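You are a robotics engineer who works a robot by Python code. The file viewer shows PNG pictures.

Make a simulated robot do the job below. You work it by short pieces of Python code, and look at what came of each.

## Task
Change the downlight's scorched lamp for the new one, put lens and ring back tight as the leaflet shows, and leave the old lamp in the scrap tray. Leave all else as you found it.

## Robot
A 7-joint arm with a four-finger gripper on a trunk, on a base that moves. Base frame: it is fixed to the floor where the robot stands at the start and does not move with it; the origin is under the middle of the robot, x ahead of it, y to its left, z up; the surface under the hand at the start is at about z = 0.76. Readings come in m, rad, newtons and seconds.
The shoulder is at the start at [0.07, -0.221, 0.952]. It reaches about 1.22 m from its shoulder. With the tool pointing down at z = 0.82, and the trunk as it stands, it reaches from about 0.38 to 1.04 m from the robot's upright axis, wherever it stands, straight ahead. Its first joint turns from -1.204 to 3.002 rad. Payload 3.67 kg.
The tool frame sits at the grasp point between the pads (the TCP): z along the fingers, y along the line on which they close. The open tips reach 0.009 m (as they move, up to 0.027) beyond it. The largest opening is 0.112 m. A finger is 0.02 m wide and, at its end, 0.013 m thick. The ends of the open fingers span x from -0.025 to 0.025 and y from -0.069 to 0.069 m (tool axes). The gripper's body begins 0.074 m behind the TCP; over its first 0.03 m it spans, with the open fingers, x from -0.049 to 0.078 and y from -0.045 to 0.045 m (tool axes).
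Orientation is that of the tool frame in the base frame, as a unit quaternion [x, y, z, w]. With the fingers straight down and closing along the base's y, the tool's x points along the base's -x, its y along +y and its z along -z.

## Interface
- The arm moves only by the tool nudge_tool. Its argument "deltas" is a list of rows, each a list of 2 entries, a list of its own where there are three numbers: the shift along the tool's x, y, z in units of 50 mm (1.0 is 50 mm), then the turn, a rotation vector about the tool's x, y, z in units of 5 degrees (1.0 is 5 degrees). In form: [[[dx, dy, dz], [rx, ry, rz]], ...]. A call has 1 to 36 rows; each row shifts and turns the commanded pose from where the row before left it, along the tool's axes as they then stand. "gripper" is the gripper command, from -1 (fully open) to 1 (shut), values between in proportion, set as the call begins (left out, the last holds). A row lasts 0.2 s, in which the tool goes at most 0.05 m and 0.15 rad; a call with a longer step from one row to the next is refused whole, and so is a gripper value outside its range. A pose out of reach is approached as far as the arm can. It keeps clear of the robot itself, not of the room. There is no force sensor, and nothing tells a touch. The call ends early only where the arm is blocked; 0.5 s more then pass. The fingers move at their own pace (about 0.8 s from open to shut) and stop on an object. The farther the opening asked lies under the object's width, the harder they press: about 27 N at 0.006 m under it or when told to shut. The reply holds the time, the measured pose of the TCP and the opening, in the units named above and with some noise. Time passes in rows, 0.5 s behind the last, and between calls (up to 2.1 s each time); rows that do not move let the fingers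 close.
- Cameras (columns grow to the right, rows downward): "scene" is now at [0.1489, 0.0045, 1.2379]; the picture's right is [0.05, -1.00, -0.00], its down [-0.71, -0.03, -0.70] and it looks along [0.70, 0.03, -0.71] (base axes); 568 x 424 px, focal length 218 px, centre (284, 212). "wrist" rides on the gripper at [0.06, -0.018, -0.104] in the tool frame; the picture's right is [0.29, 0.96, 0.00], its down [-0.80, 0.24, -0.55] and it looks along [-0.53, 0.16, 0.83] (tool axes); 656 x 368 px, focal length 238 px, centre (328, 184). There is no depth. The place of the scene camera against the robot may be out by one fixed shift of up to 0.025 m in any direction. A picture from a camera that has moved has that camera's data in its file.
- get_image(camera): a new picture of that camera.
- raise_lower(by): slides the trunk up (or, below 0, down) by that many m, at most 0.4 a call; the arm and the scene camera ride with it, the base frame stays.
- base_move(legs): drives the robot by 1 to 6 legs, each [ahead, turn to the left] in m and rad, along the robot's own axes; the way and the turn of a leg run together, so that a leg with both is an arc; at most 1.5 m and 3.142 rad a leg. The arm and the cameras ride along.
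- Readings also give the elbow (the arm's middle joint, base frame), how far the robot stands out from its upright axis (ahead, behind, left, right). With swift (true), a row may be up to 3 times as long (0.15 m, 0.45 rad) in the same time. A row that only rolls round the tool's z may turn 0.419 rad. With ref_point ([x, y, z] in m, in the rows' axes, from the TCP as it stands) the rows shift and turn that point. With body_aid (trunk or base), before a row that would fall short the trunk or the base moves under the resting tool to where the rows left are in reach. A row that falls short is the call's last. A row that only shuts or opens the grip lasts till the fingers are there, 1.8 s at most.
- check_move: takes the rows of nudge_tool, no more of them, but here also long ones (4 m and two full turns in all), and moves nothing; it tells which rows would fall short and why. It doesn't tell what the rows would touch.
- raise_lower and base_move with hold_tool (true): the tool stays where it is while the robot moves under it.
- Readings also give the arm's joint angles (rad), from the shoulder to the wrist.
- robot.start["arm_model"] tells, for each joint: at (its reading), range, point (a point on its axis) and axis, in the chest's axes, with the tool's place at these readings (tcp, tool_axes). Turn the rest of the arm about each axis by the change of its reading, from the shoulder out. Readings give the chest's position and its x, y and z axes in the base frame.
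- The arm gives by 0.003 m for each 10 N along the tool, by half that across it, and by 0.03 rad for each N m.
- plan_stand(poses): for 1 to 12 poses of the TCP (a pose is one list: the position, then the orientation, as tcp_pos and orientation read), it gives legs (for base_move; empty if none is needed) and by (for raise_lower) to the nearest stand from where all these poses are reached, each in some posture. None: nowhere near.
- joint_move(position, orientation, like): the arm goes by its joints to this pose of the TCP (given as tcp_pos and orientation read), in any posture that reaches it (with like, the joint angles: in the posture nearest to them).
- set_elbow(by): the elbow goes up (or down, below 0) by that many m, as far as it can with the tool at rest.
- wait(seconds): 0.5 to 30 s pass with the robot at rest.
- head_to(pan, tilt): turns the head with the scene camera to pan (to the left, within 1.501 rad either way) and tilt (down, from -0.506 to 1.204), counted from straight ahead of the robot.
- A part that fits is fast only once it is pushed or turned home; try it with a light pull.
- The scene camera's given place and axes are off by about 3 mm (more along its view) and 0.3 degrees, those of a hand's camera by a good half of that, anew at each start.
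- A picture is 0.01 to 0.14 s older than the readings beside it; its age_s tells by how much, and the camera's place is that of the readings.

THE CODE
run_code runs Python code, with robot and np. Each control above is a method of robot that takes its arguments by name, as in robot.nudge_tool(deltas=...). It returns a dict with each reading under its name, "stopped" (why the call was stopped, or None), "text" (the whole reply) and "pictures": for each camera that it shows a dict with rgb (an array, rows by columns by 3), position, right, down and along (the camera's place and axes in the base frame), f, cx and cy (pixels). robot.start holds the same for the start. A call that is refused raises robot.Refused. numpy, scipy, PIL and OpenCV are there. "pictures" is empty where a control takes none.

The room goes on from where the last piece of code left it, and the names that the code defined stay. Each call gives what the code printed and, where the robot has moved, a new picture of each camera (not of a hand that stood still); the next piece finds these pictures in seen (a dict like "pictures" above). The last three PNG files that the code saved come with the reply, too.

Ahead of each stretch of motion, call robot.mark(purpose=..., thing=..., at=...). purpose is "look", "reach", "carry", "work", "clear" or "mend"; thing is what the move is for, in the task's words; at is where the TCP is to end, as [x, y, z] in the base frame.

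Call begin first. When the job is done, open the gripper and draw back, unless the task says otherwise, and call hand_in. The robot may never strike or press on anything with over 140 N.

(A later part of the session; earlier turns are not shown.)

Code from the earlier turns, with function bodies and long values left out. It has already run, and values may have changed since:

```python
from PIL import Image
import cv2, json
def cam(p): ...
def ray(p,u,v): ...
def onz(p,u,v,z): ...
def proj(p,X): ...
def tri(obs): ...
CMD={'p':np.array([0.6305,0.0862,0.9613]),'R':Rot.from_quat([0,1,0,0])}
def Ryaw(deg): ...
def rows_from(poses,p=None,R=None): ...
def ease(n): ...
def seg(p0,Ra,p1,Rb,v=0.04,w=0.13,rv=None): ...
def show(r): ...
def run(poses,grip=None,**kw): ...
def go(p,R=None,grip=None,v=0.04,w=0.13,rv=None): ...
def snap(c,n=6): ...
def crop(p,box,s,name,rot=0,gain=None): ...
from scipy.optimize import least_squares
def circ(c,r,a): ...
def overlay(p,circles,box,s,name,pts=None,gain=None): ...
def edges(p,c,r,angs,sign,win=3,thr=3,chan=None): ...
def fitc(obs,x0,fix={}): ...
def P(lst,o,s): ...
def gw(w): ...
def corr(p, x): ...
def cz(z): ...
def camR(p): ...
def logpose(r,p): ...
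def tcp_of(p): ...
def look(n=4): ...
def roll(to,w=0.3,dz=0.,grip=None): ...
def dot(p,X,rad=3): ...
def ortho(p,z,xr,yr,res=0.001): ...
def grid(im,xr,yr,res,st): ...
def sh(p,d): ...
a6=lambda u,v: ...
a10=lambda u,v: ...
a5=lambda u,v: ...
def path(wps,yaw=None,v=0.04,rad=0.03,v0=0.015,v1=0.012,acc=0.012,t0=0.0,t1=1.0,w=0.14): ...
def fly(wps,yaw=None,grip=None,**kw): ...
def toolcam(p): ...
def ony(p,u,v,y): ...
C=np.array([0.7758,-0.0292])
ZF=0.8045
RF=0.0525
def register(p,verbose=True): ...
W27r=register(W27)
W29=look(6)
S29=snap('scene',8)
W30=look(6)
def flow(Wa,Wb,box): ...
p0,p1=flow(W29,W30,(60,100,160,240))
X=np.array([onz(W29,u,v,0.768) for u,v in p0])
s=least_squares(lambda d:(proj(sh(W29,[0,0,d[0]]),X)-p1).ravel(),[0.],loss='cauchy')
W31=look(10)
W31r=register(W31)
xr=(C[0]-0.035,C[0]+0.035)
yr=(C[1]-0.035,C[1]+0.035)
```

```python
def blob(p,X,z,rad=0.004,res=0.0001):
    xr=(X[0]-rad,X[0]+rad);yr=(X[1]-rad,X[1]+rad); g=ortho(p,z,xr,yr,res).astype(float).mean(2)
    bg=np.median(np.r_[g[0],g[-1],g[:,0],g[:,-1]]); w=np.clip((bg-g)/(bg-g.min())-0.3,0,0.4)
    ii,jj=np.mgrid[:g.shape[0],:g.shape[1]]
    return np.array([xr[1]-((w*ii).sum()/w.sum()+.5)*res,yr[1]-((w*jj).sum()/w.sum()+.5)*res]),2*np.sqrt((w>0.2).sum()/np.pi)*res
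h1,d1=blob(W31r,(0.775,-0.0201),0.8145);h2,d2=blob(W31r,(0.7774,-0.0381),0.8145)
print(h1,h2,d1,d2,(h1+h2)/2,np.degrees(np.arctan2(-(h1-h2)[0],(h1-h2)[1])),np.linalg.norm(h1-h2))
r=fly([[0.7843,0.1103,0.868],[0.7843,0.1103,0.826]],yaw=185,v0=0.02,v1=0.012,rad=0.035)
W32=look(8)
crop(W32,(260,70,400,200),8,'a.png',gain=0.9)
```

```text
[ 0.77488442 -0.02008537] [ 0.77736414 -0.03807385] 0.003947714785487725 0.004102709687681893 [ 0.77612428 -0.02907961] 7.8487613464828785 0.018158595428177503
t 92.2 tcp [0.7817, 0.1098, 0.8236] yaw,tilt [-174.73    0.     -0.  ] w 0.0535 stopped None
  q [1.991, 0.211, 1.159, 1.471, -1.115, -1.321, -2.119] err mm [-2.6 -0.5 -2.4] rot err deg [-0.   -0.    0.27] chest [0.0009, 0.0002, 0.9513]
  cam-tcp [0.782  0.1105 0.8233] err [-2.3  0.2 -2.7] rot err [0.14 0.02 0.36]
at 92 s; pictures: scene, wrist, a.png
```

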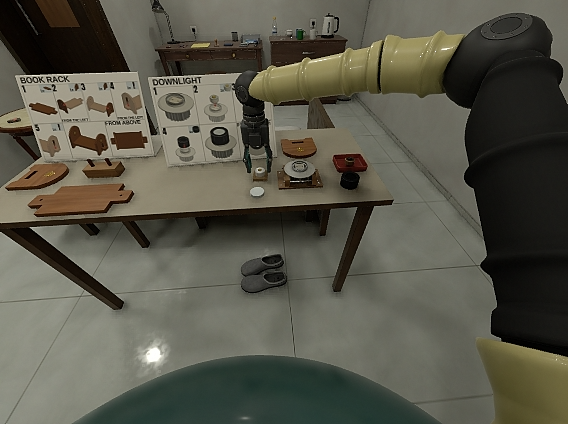

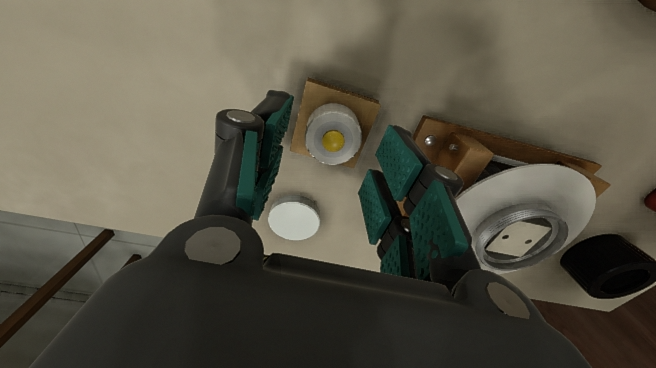

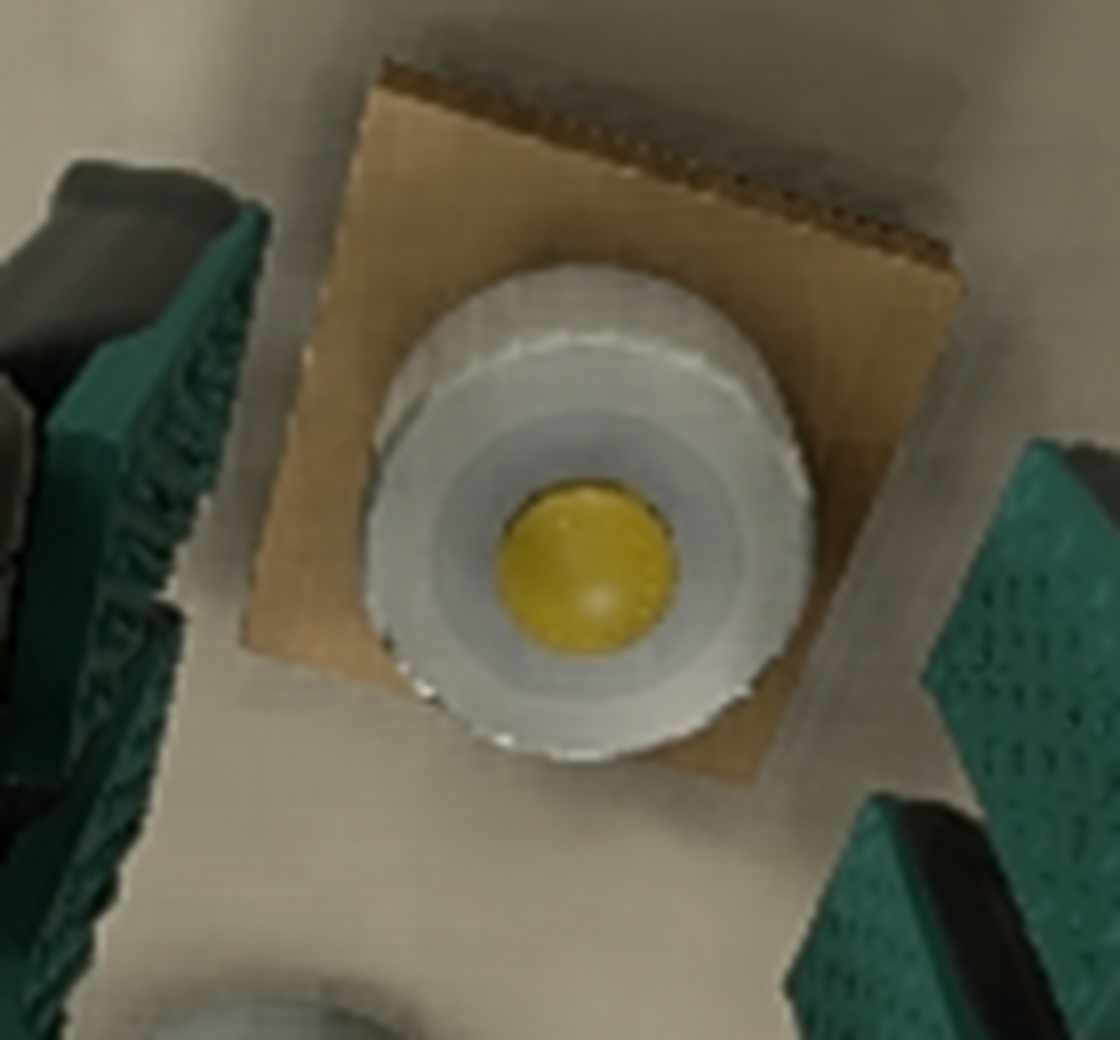

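```python
nt=P([(366,540),(395,440),(480,358),(590,332),(705,360),(790,445),(814,545),(785,650),(700,730),(585,761),(470,728),(390,645)],(260,70),8)
ot=P([(349,485),(370,415),(425,362),(500,343),(580,362),(638,420),(653,485),(633,552),(577,604),(500,623),(425,603),(370,552)],(230,60),5)
a=fitc([(W32,nt)],[0.784,0.11,0.787,0.018],{'r':0.018}); t32,R32=tcp_of(W32); print(a, 'tool',R32.inv().apply(a[0][:3]-t32))
b=fitc([(W29,ot)],[0.87,-0.217,0.79,0.018],{'r':0.018}); t29,R29=tcp_of(W29); print(b,'tool',R29.inv().apply(b[0][:3]-t29))
off=R32.apply(R32.inv().apply(a[0][:3]-t32)-R29.inv().apply(b[0][:3]-t29)); print('move by',off)
cs=[onz(W32,260+u/8,70+v/8,0.769) for u,v in ((375,85),(966,283),(752,783),(240,645))]
print(np.round(cs,4),np.mean(cs,0))
for i in range(4):
    d=cs[(i+1)%4]-cs[i]; print(np.degrees(np.arctan2(d[1],d[0]))%90,np.linalg.norm(d))
```

```text
(array([0.7850666 , 0.10828077, 0.78544455, 0.018     ]), 0.14349316726788788) tool [0.00287124 0.00259101 0.03788387]
(array([ 0.86804669, -0.21926505,  0.78772043,  0.018     ]), 0.21267462980664129) tool [-0.00180051  0.00164116  0.02049461]
move by [ 0.00473237 -0.00046668 -0.01739254]
[[0.8086 0.1359 0.769 ]
 [0.8126 0.0862 0.769 ]
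 [0.7635 0.0821 0.769 ]
 [0.759  0.1316 0.769 ]] [0.78592815 0.10893881 0.769     ]
4.524666588561757 0.04991160814779508
4.772774424279447 0.0492215005916692
5.243206640800764 0.04975519314006332
4.953955279102201 0.04984639625997475
at 92 s; pictures: none, as the robot has not moved
```

```python
r=fly([[0.7872,0.1094,0.8055]],v0=0.01,v1=0.006)
W33=look(8)
def yellow(p):
    a=p['rgb'].astype(float); m=(a[...,0]+a[...,1])/2-a[...,2]; m=np.clip((m-35)/30,0,1); m[:, :305]=0; m[:,355:]=0; m[:125]=0; m[185:]=0
    m*= (a[...,1]>0.8*a[...,0])
    ii,jj=np.mgrid[:m.shape[0],:m.shape[1]]; return (m*jj).sum()/m.sum()+.5,(m*ii).sum()/m.sum()+.5,m.sum()
print(yellow(W32),yellow(W33), 'old lamp dome at',230+500/5,60+496/5)
print(tri([(W33,*yellow(W33)[:2]),(W31r,121,18)]))
crop(W33,(260,70,400,200),7,'a.png',gain=0.9)
```

```text
t 93.1 tcp [0.7865, 0.11, 0.8045] yaw,tilt [-174.61    0.     -0.  ] w 0.0535 stopped None
  q [1.965, 0.208, 1.152, 1.466, -1.136, -1.306, -2.119] err mm [-0.7  0.6 -1. ] rot err deg [-0.   -0.    0.39] chest [0.0008, 0.0005, 0.951]
  cam-tcp [0.7854 0.1096 0.8035] err [-1.8  0.2 -2. ] rot err [ 0.07 -0.02  0.43]
(np.float64(332.8371510379384), np.float64(141.4169649248389), np.float64(372.53333333333336)) (np.float64(330.67355273592386), np.float64(162.20670103092783), np.float64(420.3333333333333)) old lamp dome at 330.0 159.2
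(array([0.78615988, 0.10857673, 0.79185795]), [array([ 0.16, -0.28]), array([-0.1 ,  0.28])])
at 93 s; pictures: scene, wrist, a.png
```

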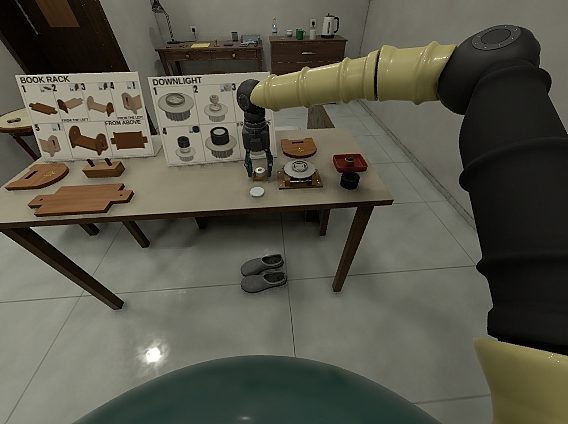

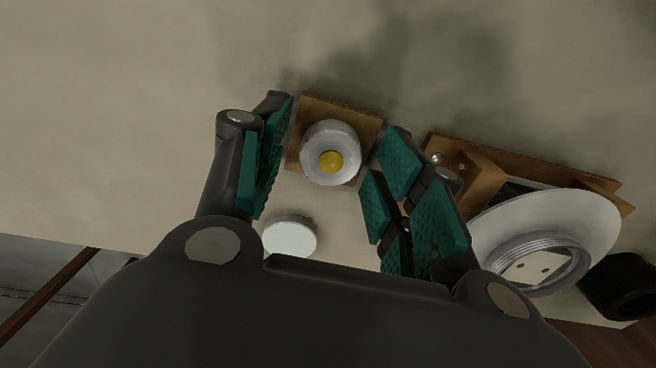

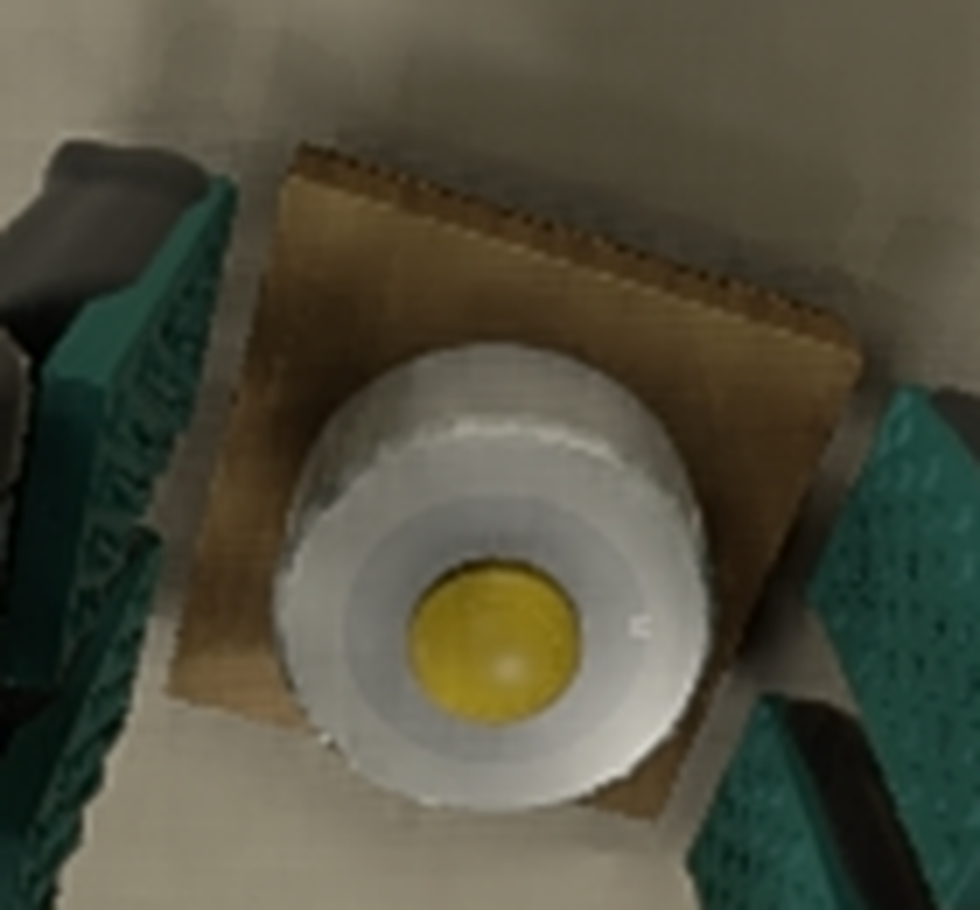

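```python
r=run([(CMD['p'],CMD['R'])],grip=1)
W34=look(8); print(yellow(W34))
robot.mark(purpose='carry',thing='new lamp, to the socket',at=[0.7762,-0.0287,0.847])
r=fly([[0.7872,0.1094,0.87],[0.7835,0.075,0.885]],v0=0.005,acc=0.006,v1=0.015,rad=0.02)
W35=look(10); print(yellow(W35)); S35=snap('scene',10)
xr=(0.75,0.82);yr=(0.075,0.145)
Image.fromarray(np.hstack([grid(ortho(W,0.769,xr,yr,0.0001),xr,yr,0.0001,0.01) for W in (W34,W35)])).save('a.png')
crop(S35,(245,125,300,190),14,'b.png',gain=0.8)
```

```text
t 94.0 tcp [0.7867, 0.1086, 0.8046] yaw,tilt [-174.61    0.     -0.  ] w 0.0338 stopped None
  q [1.967, 0.209, 1.152, 1.468, -1.136, -1.304, -2.117] err mm [-0.5 -0.8 -0.9] rot err deg [-0.   -0.    0.39] chest [0.0008, 0.0003, 0.951]
  cam-tcp [0.7854 0.1089 0.8037] err [-1.8 -0.5 -1.8] rot err [ 0.08 -0.05  0.39]
(np.float64(329.49864899096514), np.float64(161.97787722705394), np.float64(394.76666666666665))
t 95.9 tcp [0.7826, 0.0736, 0.8825] yaw,tilt [-1.7461e+02  1.0000e-02  1.1000e-01] w 0.0338 stopped None
  q [2.046, 0.274, 1.189, 1.485, -1.087, -1.391, -2.157] err mm [-0.9 -1.4 -2.5] rot err deg [0.11 0.   0.39] chest [0.001, 0.0002, 0.9518]
  cam-tcp [0.7831 0.0737 0.8826] err [-0.4 -1.3 -2.4] rot err [0.07 0.03 0.41]
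(np.float64(329.4951533383471), np.float64(161.83546419319796), np.float64(398.9))
at 96 s; pictures: scene, wrist, a.png, b.png
```

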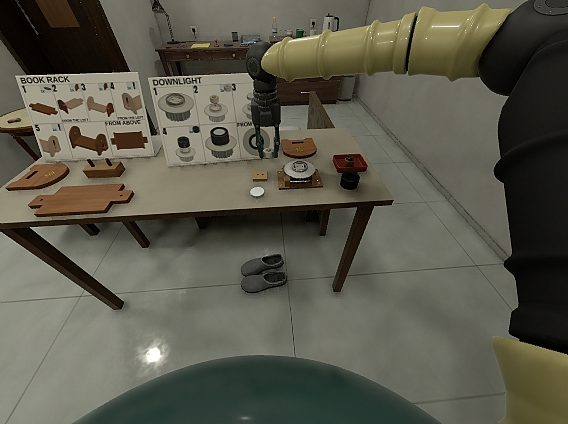

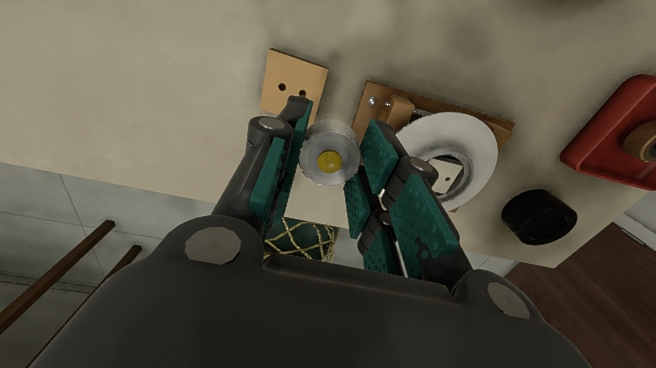

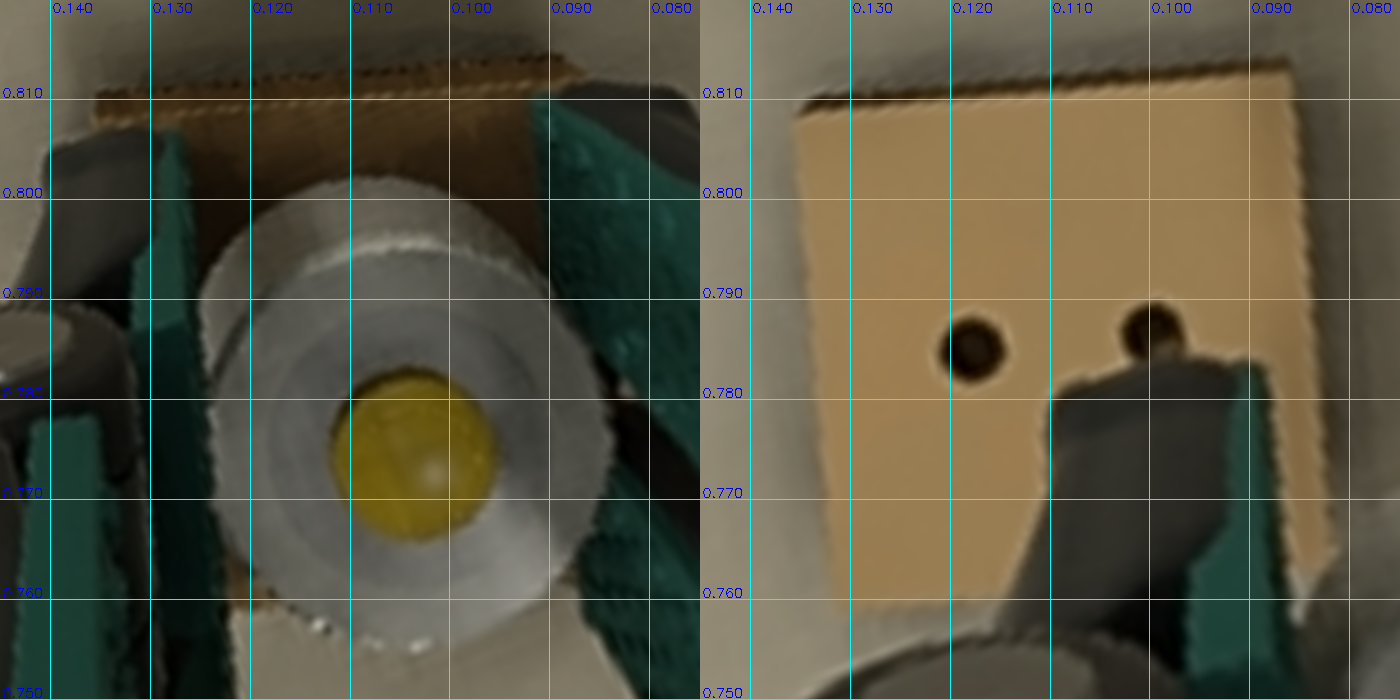

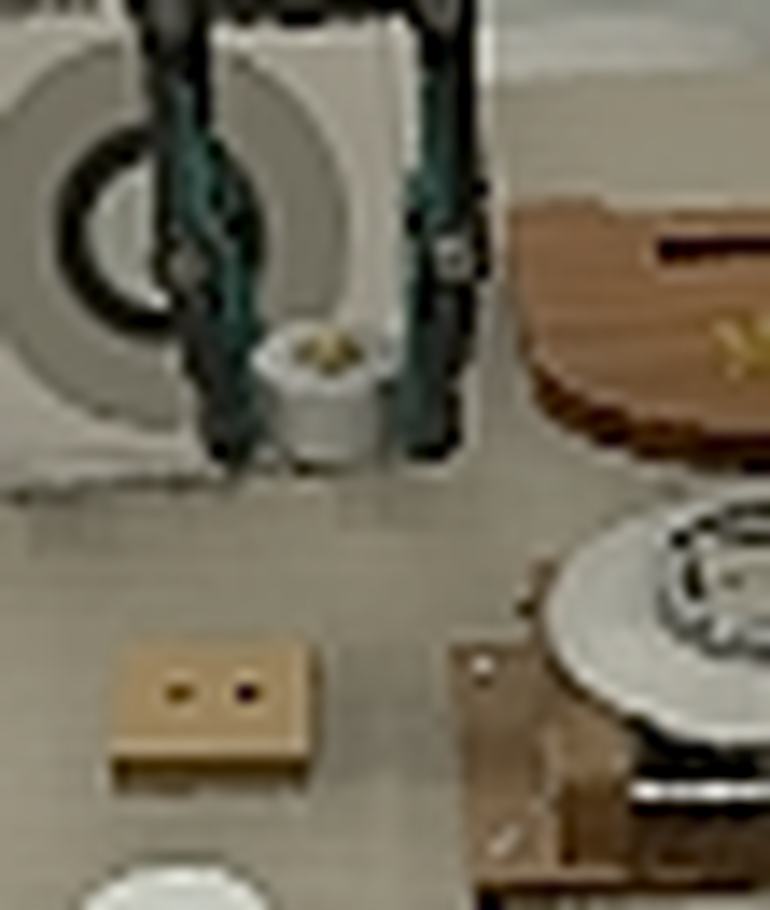

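```python
r=fly([[0.7762,-0.0282,0.885],[0.7762,-0.0282,0.8635]],yaw=187.8,v0=0.02,v1=0.006,rad=0.02,t1=0.8)
W36=look(8); W36r=register(W36); print(tcp_of(W36r)[0].round(4),yellow(W36))
crop(W36,(260,70,400,200),7,'a.png',gain=0.7)
```

```text
t 97.5 tcp [0.7773, -0.029, 0.8617] yaw,tilt [-1.7209e+02  3.3000e-01 -1.4000e-01] w 0.0338 stopped None
  q [2.054, 0.449, 1.147, 1.618, -1.138, -1.372, -2.25] err mm [ 1.1 -0.8 -1.8] rot err deg [-0.14  0.34  0.11] chest [0.001, -0.0003, 0.9518]
  cam-tcp [ 0.7763 -0.0291  0.862 ] err [ 0.1 -0.9 -1.5] rot err [-0.06  0.05  0.21]
  reg shift mm [-0.68  0.83 -0.42] n 74 med res 0.049
[ 0.7756 -0.0283  0.8616] (np.float64(329.284597740209), np.float64(161.72831535128705), np.float64(392.3666666666667))
at 97 s; pictures: scene, wrist, a.png
```

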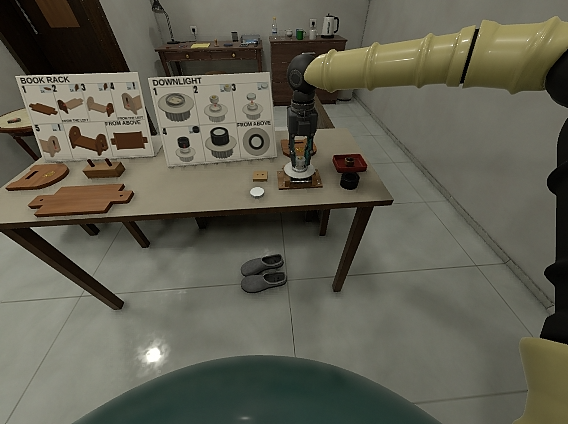

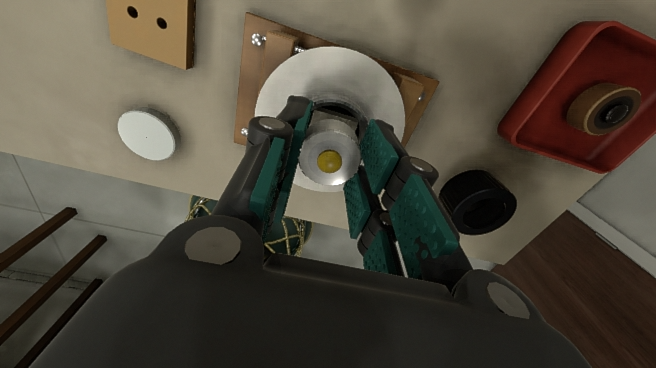

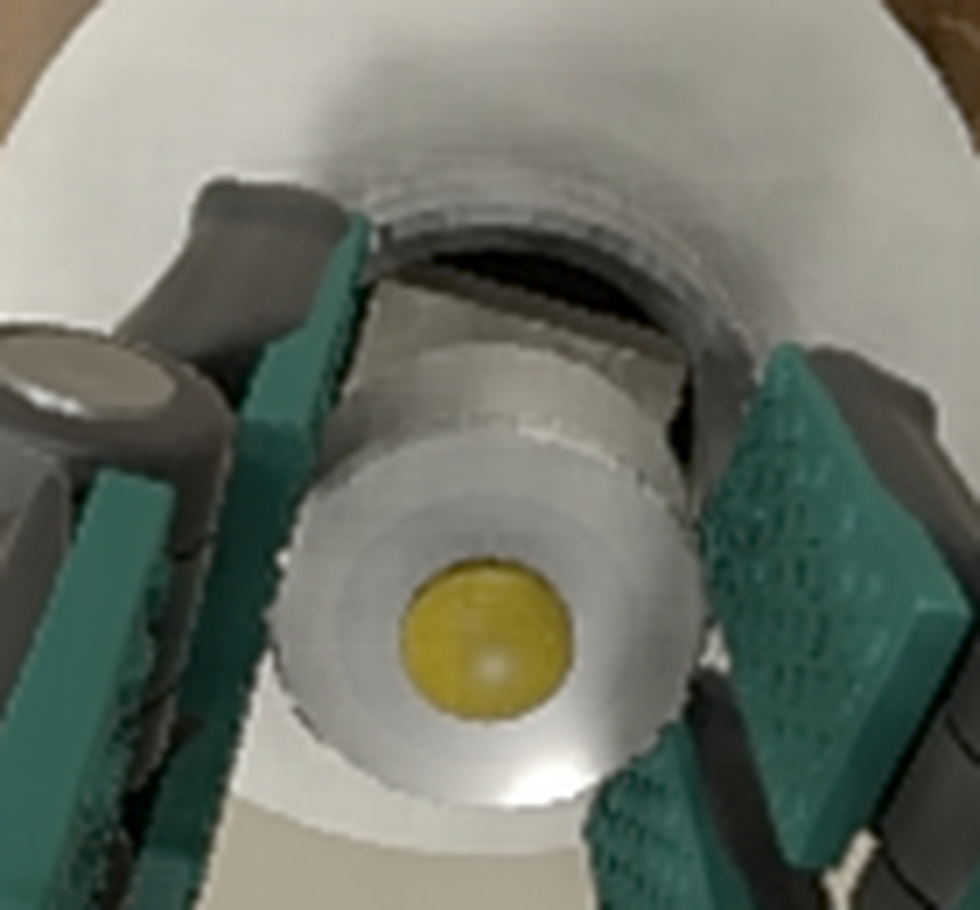

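```python
robot.mark(purpose='work',thing='plug the new lamp in',at=[0.7762,-0.0282,0.845])
r=run([(np.array([0.7762,-0.0282,z]),CMD['R']) for z in (0.8605,0.858,0.8555,0.853)])
W37=look(8); W37r=register(W37); print(tcp_of(W37r)[0].round(4),yellow(W37))
crop(W37,(260,70,400,200),7,'a.png',gain=0.7)
```

```text
t 98.5 tcp [0.7771, -0.0288, 0.8521] yaw,tilt [-1.7209e+02  3.3000e-01 -1.4000e-01] w 0.0338 stopped None
  q [2.047, 0.447, 1.138, 1.621, -1.145, -1.36, -2.248] err mm [ 0.9 -0.6 -0.9] rot err deg [-0.14  0.34  0.11] chest [0.0011, -0.0005, 0.9518]
  cam-tcp [ 0.7756 -0.0278  0.852 ] err [-0.6  0.4 -1. ] rot err [-0.14  0.22  0.23]
  reg shift mm [ 0.72 -0.9  -0.91] n 71 med res 0.048
[ 0.7764 -0.0287  0.8511] (np.float64(329.30768741249835), np.float64(161.7433074540749), np.float64(392.85))
at 99 s; pictures: scene, wrist, a.png
```

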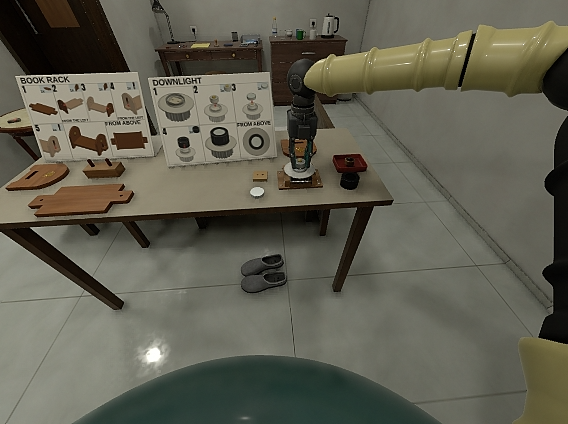

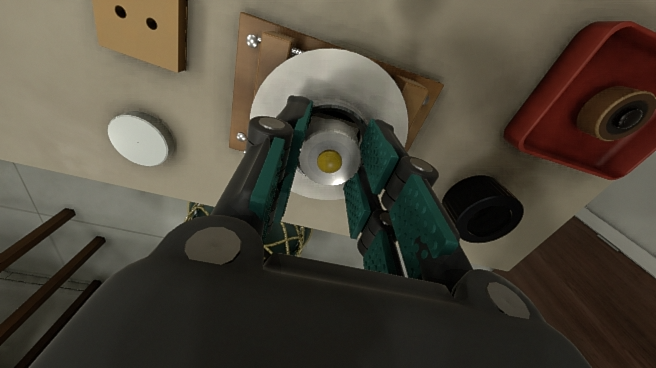

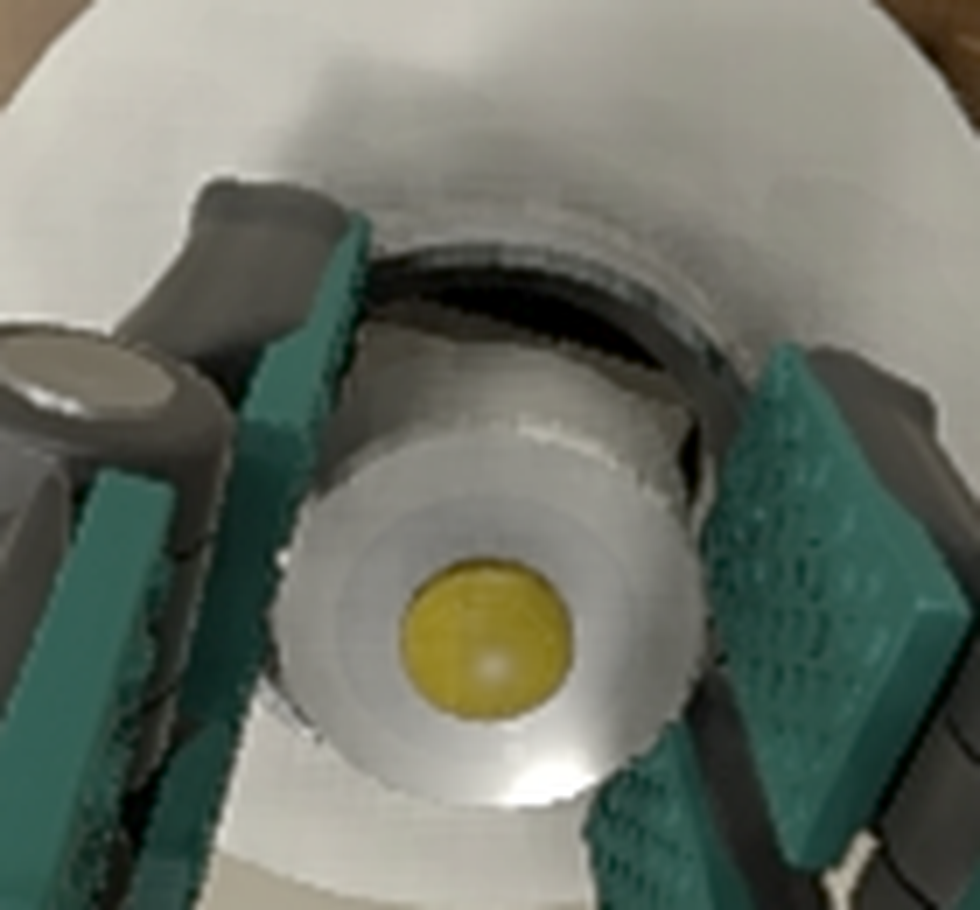

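```python
r=run([(np.array([0.7760,-0.0282,z]),CMD['R']) for z in (0.8505,0.848,0.8455,0.843)])
W38=look(8); W38r=register(W38); print(tcp_of(W38r)[0].round(4),yellow(W38))
# compare lamp outline in the flange's frame: old lamp seated (W27) against new (W38)
xr=(C[0]-0.03,C[0]+0.03);yr=(C[1]-0.03,C[1]+0.03)
g=lambda im:(255*(im/255.)**0.7).astype(np.uint8)
Image.fromarray(np.hstack([grid(g(ortho(W,0.832,xr,yr,0.0001)),xr,yr,0.0001,0.01) for W in (W27r,W38r)])).save('a.png')
```

```text
t 99.5 tcp [0.7761, -0.0294, 0.8496] yaw,tilt [-1.7198e+02 -2.2000e-01  1.3000e-01] w 0.0338 stopped None
  q [2.042, 0.45, 1.145, 1.625, -1.155, -1.356, -2.243] err mm [ 0.1 -1.2  6.6] rot err deg [ 0.13 -0.22  0.22] chest [-0.0006, 0.0, 0.9515]
  cam-tcp [ 0.776  -0.0284  0.8497] err [-0.  -0.2  6.7] rot err [ 0.08 -0.24  0.19]
  reg shift mm [-0.03  0.32 -1.12] n 69 med res 0.052
[ 0.7759 -0.0281  0.8486] (np.float64(329.3551647028468), np.float64(161.7055990367249), np.float64(387.56666666666666))
at 100 s; pictures: scene, wrist, a.png
```

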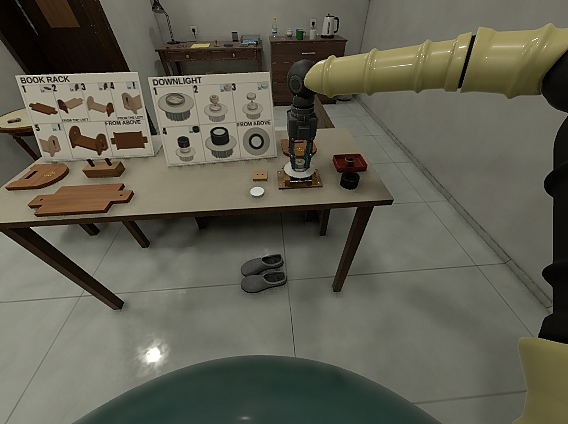

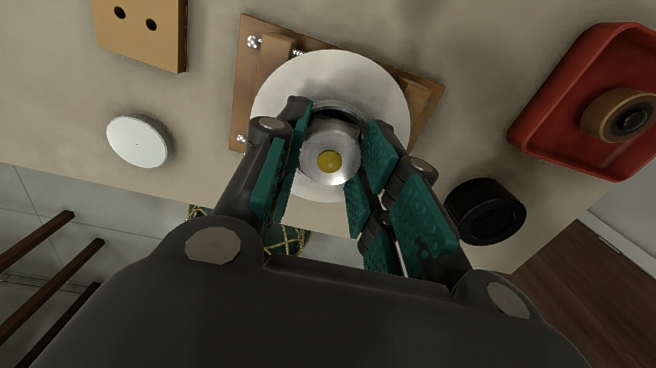

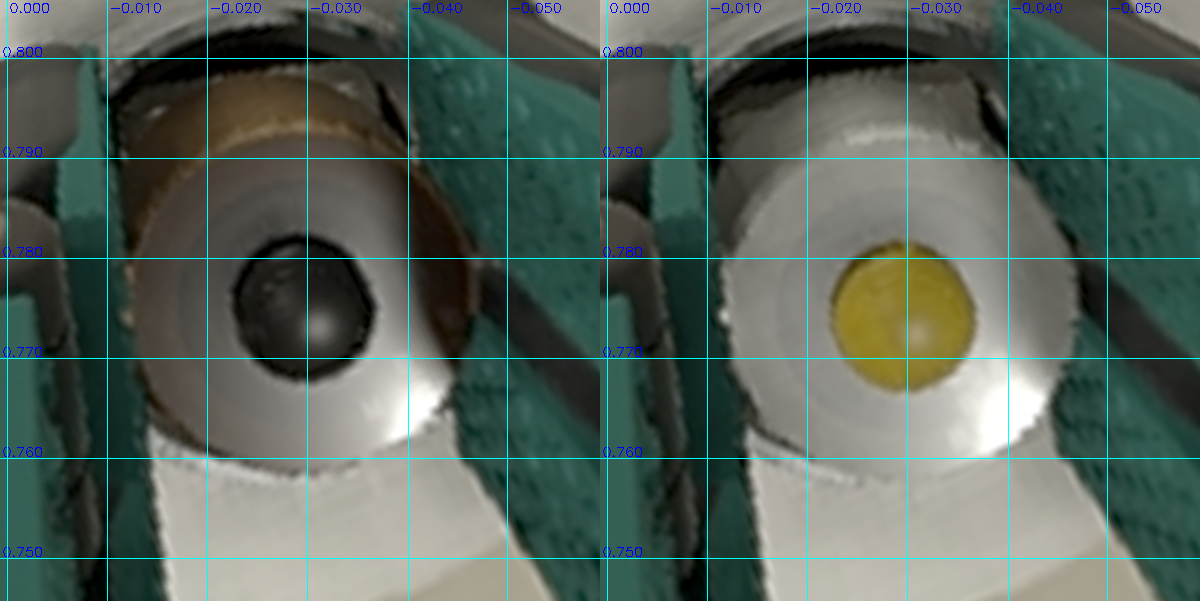

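```python
crop(W32,(455,160,610,290),7,'a.png',gain=0.8)
im=overlay(W32,[(cz(ZF),RF),(cz(0.818),0.0245),(cz(0.8215),0.0245)],(455,160,610,290),7,'b.png',gain=0.8)
# both pad tips: solve for common x,z and the camera's small sideways offset
TC=toolcam(W38)
for (l,rr,w) in (((260+366/7,70+216/7),(260+783/7,70+345/7),0.0338),):
    s=least_squares(lambda x:np.r_[proj(TC,[x[0],x[1]-w/2,x[2]])-l,proj(TC,[x[0],x[1]+w/2,x[2]])-rr],[0.024,0,0.026]);print(s.x,s.fun)
```

```text
[2.57469006e-02 9.31852266e-05 2.46977036e-02] [-0.03423639  0.11219666  0.03571289 -0.11703533]
at 100 s; pictures: a.png, b.png
```

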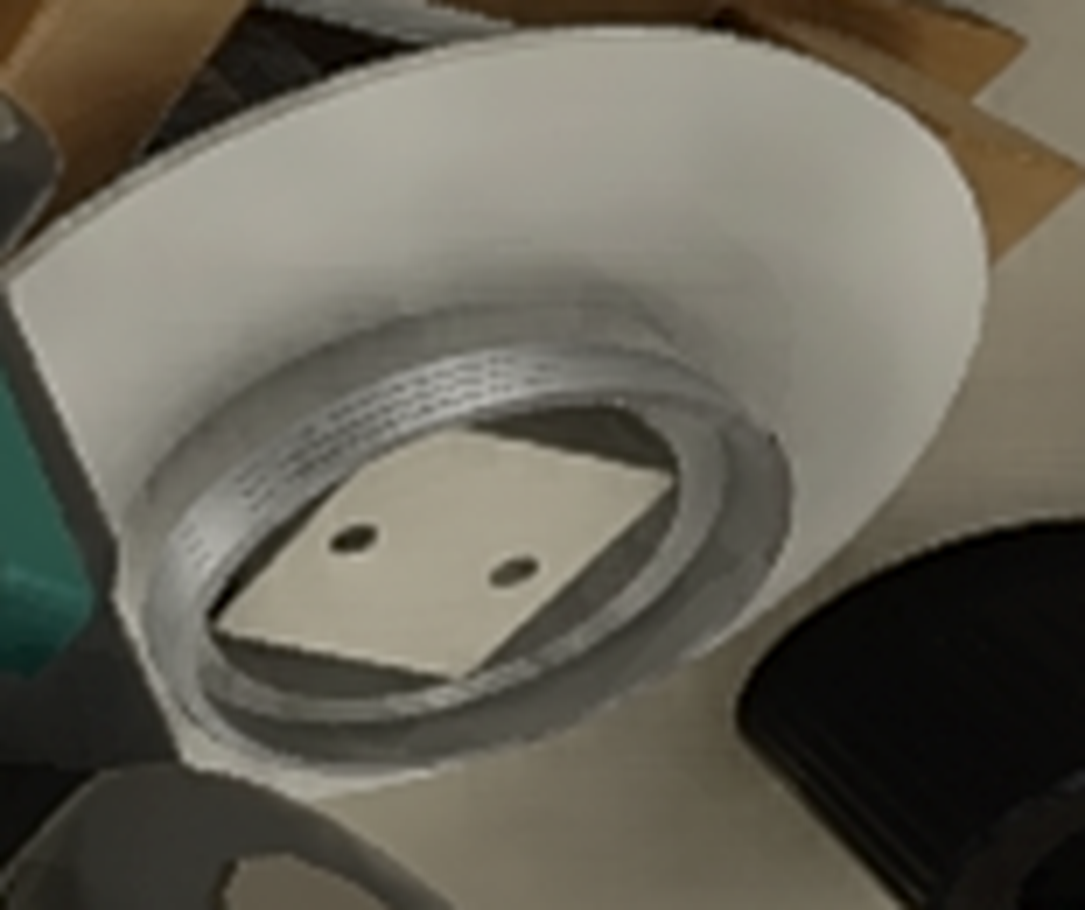

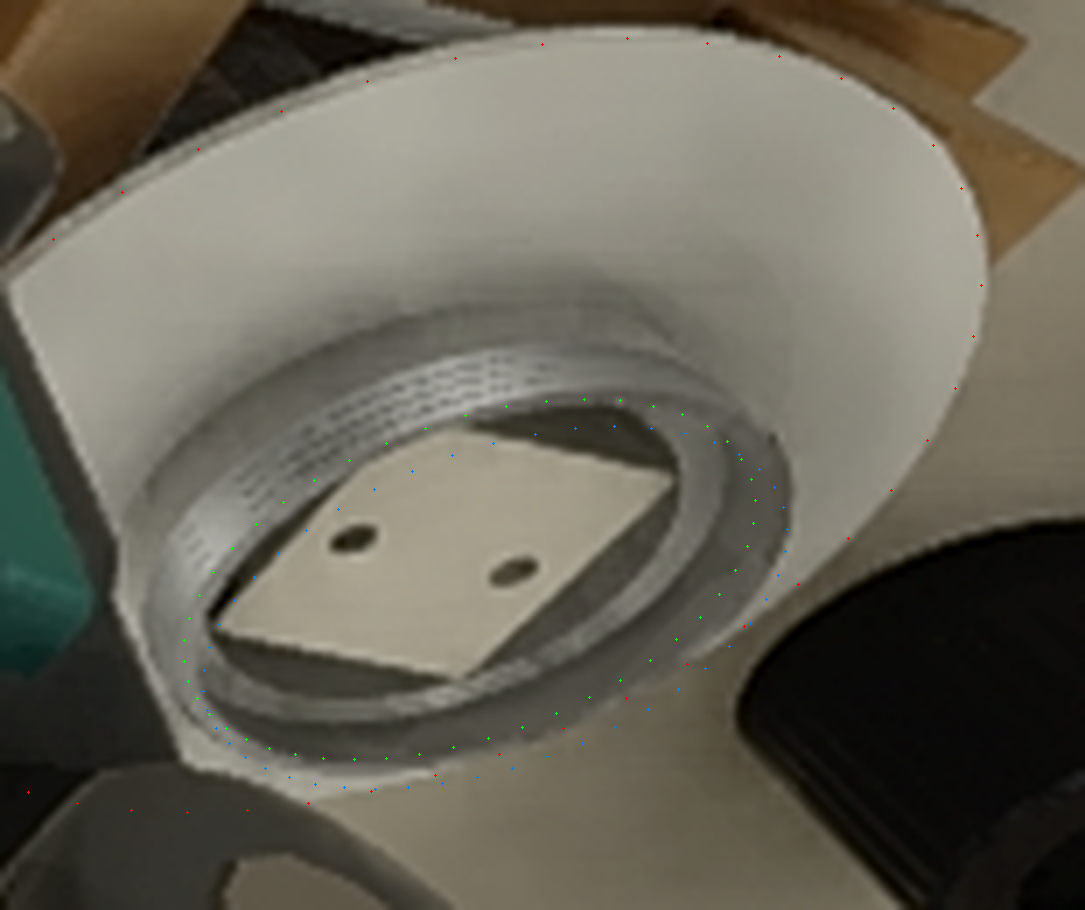

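```python
robot.mark(purpose='work',thing='new lamp, higher hold to push it home',at=[0.7760,-0.0282,0.8545])
r=run([(np.array([0.7760,-0.0282,0.849]),CMD['R'])])
r=run([(np.array([0.7760,-0.0282,z]),CMD['R']) for z in (0.849,0.849,0.8515,0.8545)],grip=gw(0.044))
W39=look(10); W39r=register(W39); print(tcp_of(W39r)[0].round(4),yellow(W39))
Image.fromarray(np.hstack([grid(g(ortho(W,0.832,xr,yr,0.0001)),xr,yr,0.0001,0.01) for W in (W27r,W39r)])).save('a.png')
```

```text
t 100.1 tcp [0.7761, -0.0294, 0.8497] yaw,tilt [-1.7198e+02 -2.2000e-01  1.3000e-01] w 0.0338 stopped None
  q [2.044, 0.45, 1.143, 1.627, -1.154, -1.356, -2.243] err mm [ 0.1 -1.2  0.7] rot err deg [ 0.13 -0.22  0.22] chest [-0.0001, 0.0001, 0.9512]
t 101.6 tcp [0.7754, -0.0287, 0.8536] yaw,tilt [-1.7186e+02 -2.2000e-01  1.3000e-01] w 0.0433 stopped None
  q [2.049, 0.45, 1.143, 1.625, -1.148, -1.36, -2.246] err mm [-0.6 -0.5 -0.9] rot err deg [ 0.13 -0.22  0.34] chest [0.0005, -0.0001, 0.9504]
  cam-tcp [ 0.7752 -0.0283  0.8526] err [-0.8 -0.1 -1.9] rot err [ 0.11 -0.05  0.28]
  reg shift mm [0.54 0.3  0.05] n 71 med res 0.05
[ 0.7758 -0.028   0.8527] (np.float64(329.9594338810978), np.float64(157.14467005076145), np.float64(387.4333333333333))
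at 102 s; pictures: scene, wrist, a.png
```

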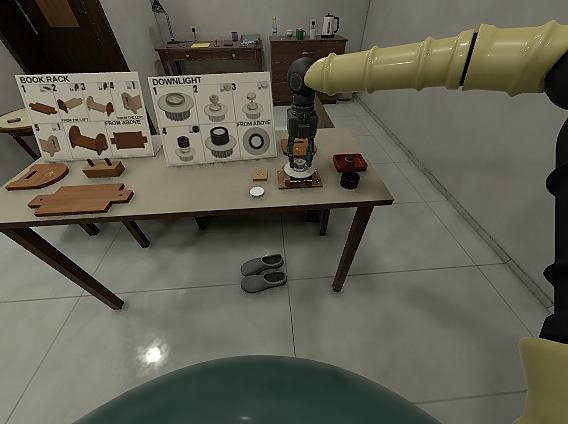

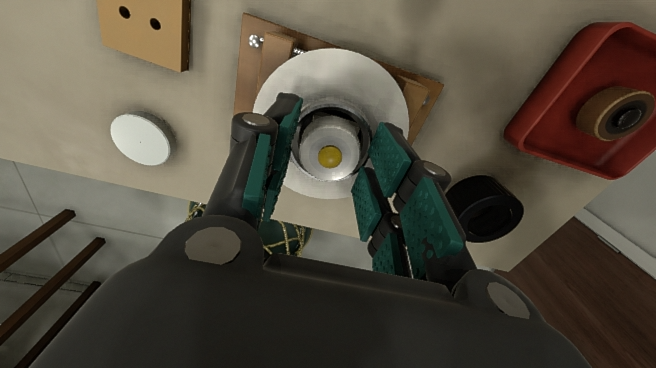

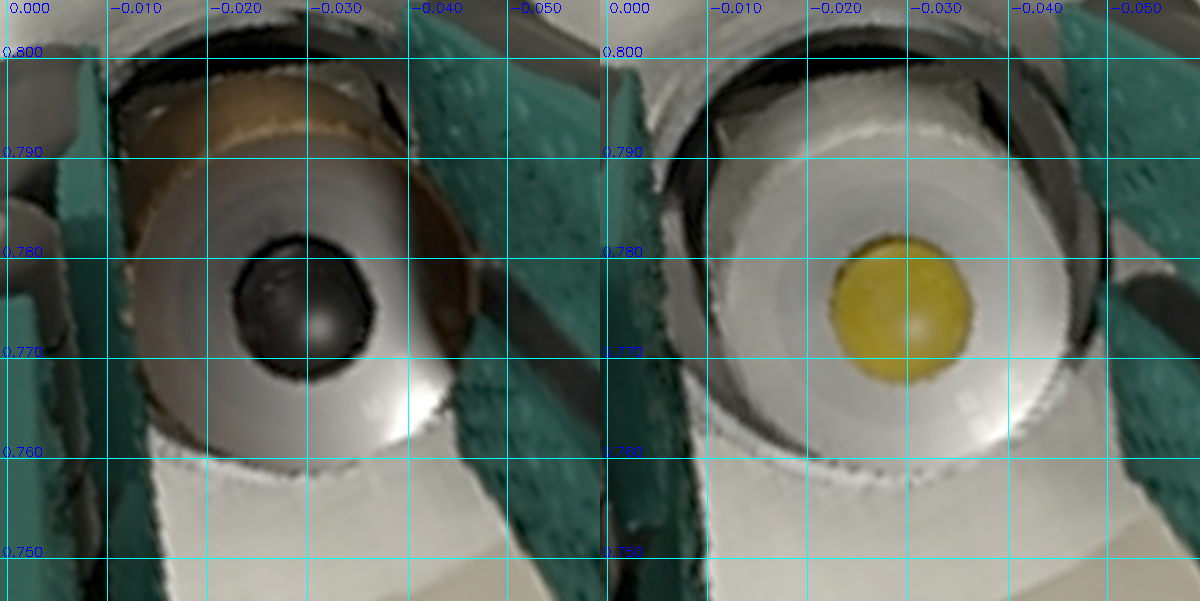

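```python
r=run([(CMD['p'],CMD['R'])],grip=1)
W40=look(8); W40r=register(W40); print(tcp_of(W40r)[0].round(4),yellow(W40))
robot.mark(purpose='work',thing='press the new lamp home',at=[0.7760,-0.0282,0.846])
r=run([(np.array([0.7760,-0.0282,z]),CMD['R']) for z in (0.852,0.849,0.846)])
W41=look(8); W41r=register(W41); print(tcp_of(W41r)[0].round(4),yellow(W41))
Image.fromarray(np.hstack([grid(g(ortho(W,0.832,xr,yr,0.0001)),xr,yr,0.0001,0.01) for W in (W27r,W41r)])).save('a.png')
```

```text
t 102.4 tcp [0.7756, -0.0292, 0.8538] yaw,tilt [-1.7186e+02 -2.2000e-01  1.3000e-01] w 0.0332 stopped None
  q [2.049, 0.452, 1.143, 1.625, -1.148, -1.36, -2.246] err mm [-0.4 -1.  -0.7] rot err deg [ 0.13 -0.22  0.34] chest [0.0004, -0.0001, 0.9504]
  cam-tcp [ 0.7755 -0.0288  0.8529] err [-0.5 -0.6 -1.6] rot err [ 0.14 -0.07  0.31]
  reg shift mm [ 0.56  0.28 -0.03] n 70 med res 0.047
[ 0.7761 -0.0285  0.8529] (np.float64(329.69118095155187), np.float64(156.83996430592438), np.float64(382.8833333333333))
t 103.2 tcp [0.7756, -0.0292, 0.8538] yaw,tilt [-1.7186e+02 -3.3000e-01  1.4000e-01] w 0.0332 stopped None
  q [2.049, 0.45, 1.141, 1.623, -1.148, -1.356, -2.248] err mm [-0.4 -1.   7.8] rot err deg [ 0.14 -0.34  0.34] chest [-0.0005, -0.0008, 0.9513]
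  cam-tcp [ 0.7755 -0.0287  0.853 ] err [-0.5 -0.5  7. ] rot err [ 0.13 -0.16  0.31]
  reg shift mm [ 0.54  0.22 -0.  ] n 71 med res 0.039
[ 0.776  -0.0285  0.853 ] (np.float64(329.71600034539335), np.float64(156.83727657369832), np.float64(386.0333333333333))
at 103 s; pictures: scene, wrist, a.png
```

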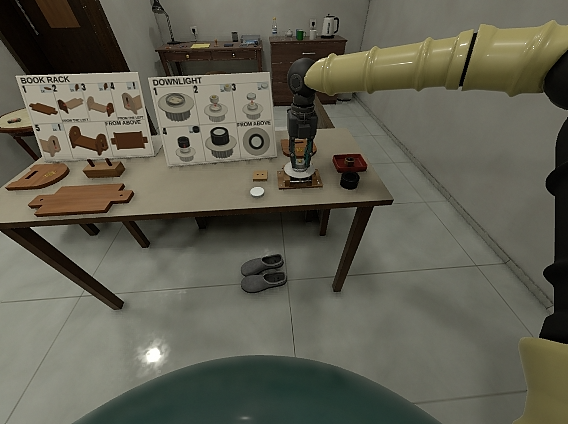

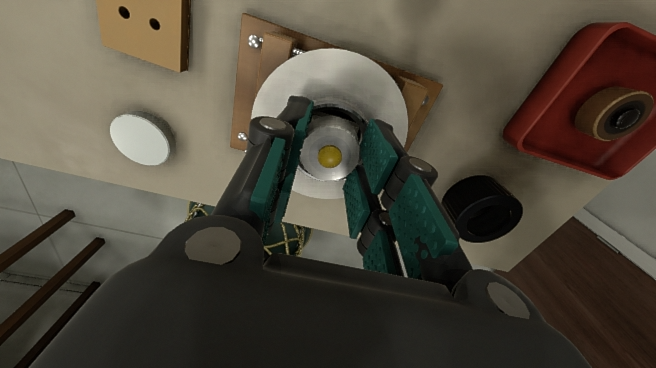

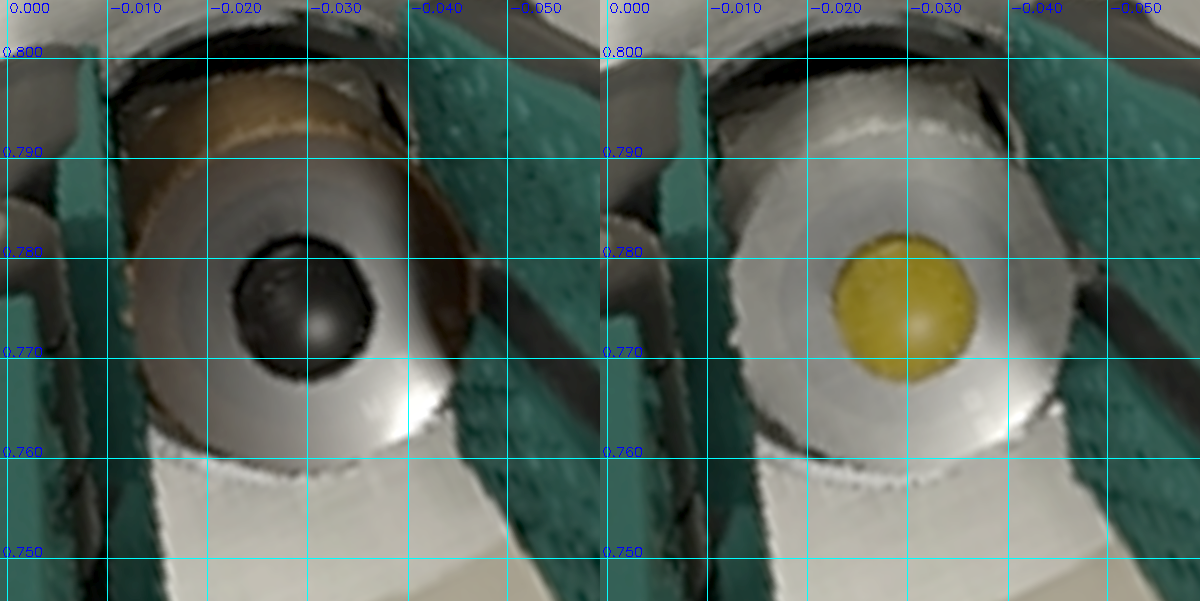

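```python
robot.mark(purpose='work',thing='try the new lamp with a light pull',at=[0.7760,-0.0282,0.8565])
r=run([(np.array([0.7760,-0.0282,z]),CMD['R']) for z in (0.851,0.8545,0.8565)])
W42=look(8); W42r=register(W42); print(tcp_of(W42r)[0].round(4),yellow(W42))
```

```text
t 104.0 tcp [0.7757, -0.0292, 0.8538] yaw,tilt [-1.7186e+02 -1.1000e-01  1.2000e-01] w 0.0332 stopped None
  q [2.053, 0.45, 1.138, 1.625, -1.143, -1.356, -2.248] err mm [-0.3 -1.  -2.7] rot err deg [ 0.12 -0.11  0.34] chest [0.0013, 0.001, 0.9502]
  cam-tcp [ 0.7756 -0.0288  0.8529] err [-0.4 -0.6 -3.6] rot err [ 0.13 -0.02  0.3 ]
  reg shift mm [ 0.51  0.3  -0.02] n 70 med res 0.046
[ 0.7761 -0.0285  0.8529] (np.float64(329.7155051654701), np.float64(156.90754683943265), np.float64(380.73333333333335))
at 104 s; pictures: scene, wrist
```

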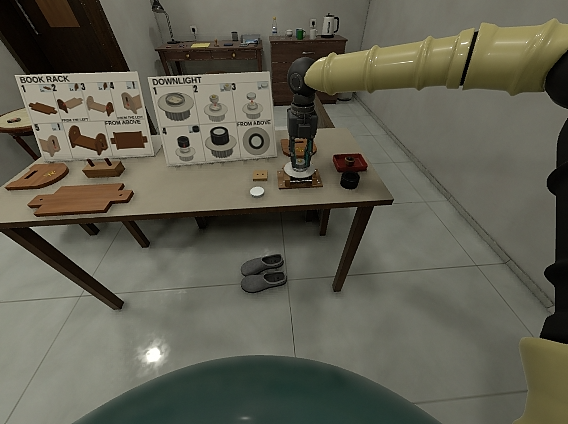

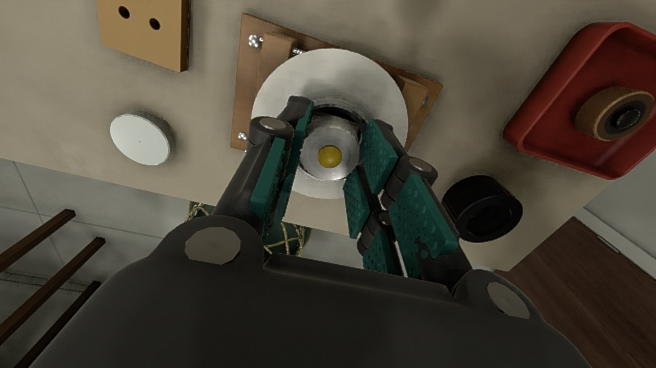

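```python
for W in (W42r,W36r,W31r):
    d=dot(W,[0.694,0.107,0.7705],4); print(d,onz(W,*d[:2],0.7705))
robot.mark(purpose='clear',thing='new lamp',at=[0.776,-0.0282,0.885])
r=run([(np.array([0.7760,-0.0282,0.8545]),CMD['R'])]*2,grip=gw(0.06))
robot.mark(purpose='reach',thing='lens',at=[0.694,0.108,0.787])
r=fly([[0.776,-0.0282,0.895],[0.6942,0.108,0.885],[0.6942,0.108,0.7895]],v0=0.012,v1=0.007,rad=0.035)
W43=look(8); d=dot(W43,[0.694,0.107,0.7705],4); print(d,onz(W43,*d[:2],0.7705))
crop(W43,(230,60,430,240),5,'a.png',gain=0.9)
```

```text
(np.float64(139.66248001657297), np.float64(141.67357867999132), np.float64(23.824549154156898)) [0.69234053 0.10804626 0.7705    ]
(np.float64(146.50237489227771), np.float64(137.500921935341), np.float64(27.788727468174642)) [0.69249753 0.10770486 0.7705    ]
(np.float64(143.08722852792488), np.float64(136.50860127550357), np.float64(17.230165405330155)) [0.69264671 0.10766328 0.7705    ]
t 104.6 tcp [0.777, -0.0286, 0.8522] yaw,tilt [-1.7198e+02 -1.1000e-01  1.2000e-01] w 0.06 stopped None
  q [2.053, 0.45, 1.138, 1.623, -1.143, -1.356, -2.25] err mm [ 1.  -0.4 -2.3] rot err deg [ 0.12 -0.11  0.22] chest [0.0011, 0.001, 0.9506]
t 107.0 tcp [0.693, 0.108, 0.7883] yaw,tilt [-1.7198e+02 -1.1000e-01  1.2000e-01] w 0.06 stopped None
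  q [2.016, 0.262, 1.138, 1.726, -1.171, -1.223, -1.983] err mm [-1.2  0.  -1.2] rot err deg [ 0.12 -0.11  0.22] chest [-0.0004, -0.0001, 0.9527]
  cam-tcp [0.6925 0.1072 0.7874] err [-1.7 -0.8 -2.1] rot err [ 0.05 -0.11  0.2 ]
(np.float64(328.9297876907612), np.float64(157.50199679020676), np.float64(31.150723875086555)) [0.69287294 0.10729916 0.7705    ]
at 107 s; pictures: scene, wrist, a.png
```

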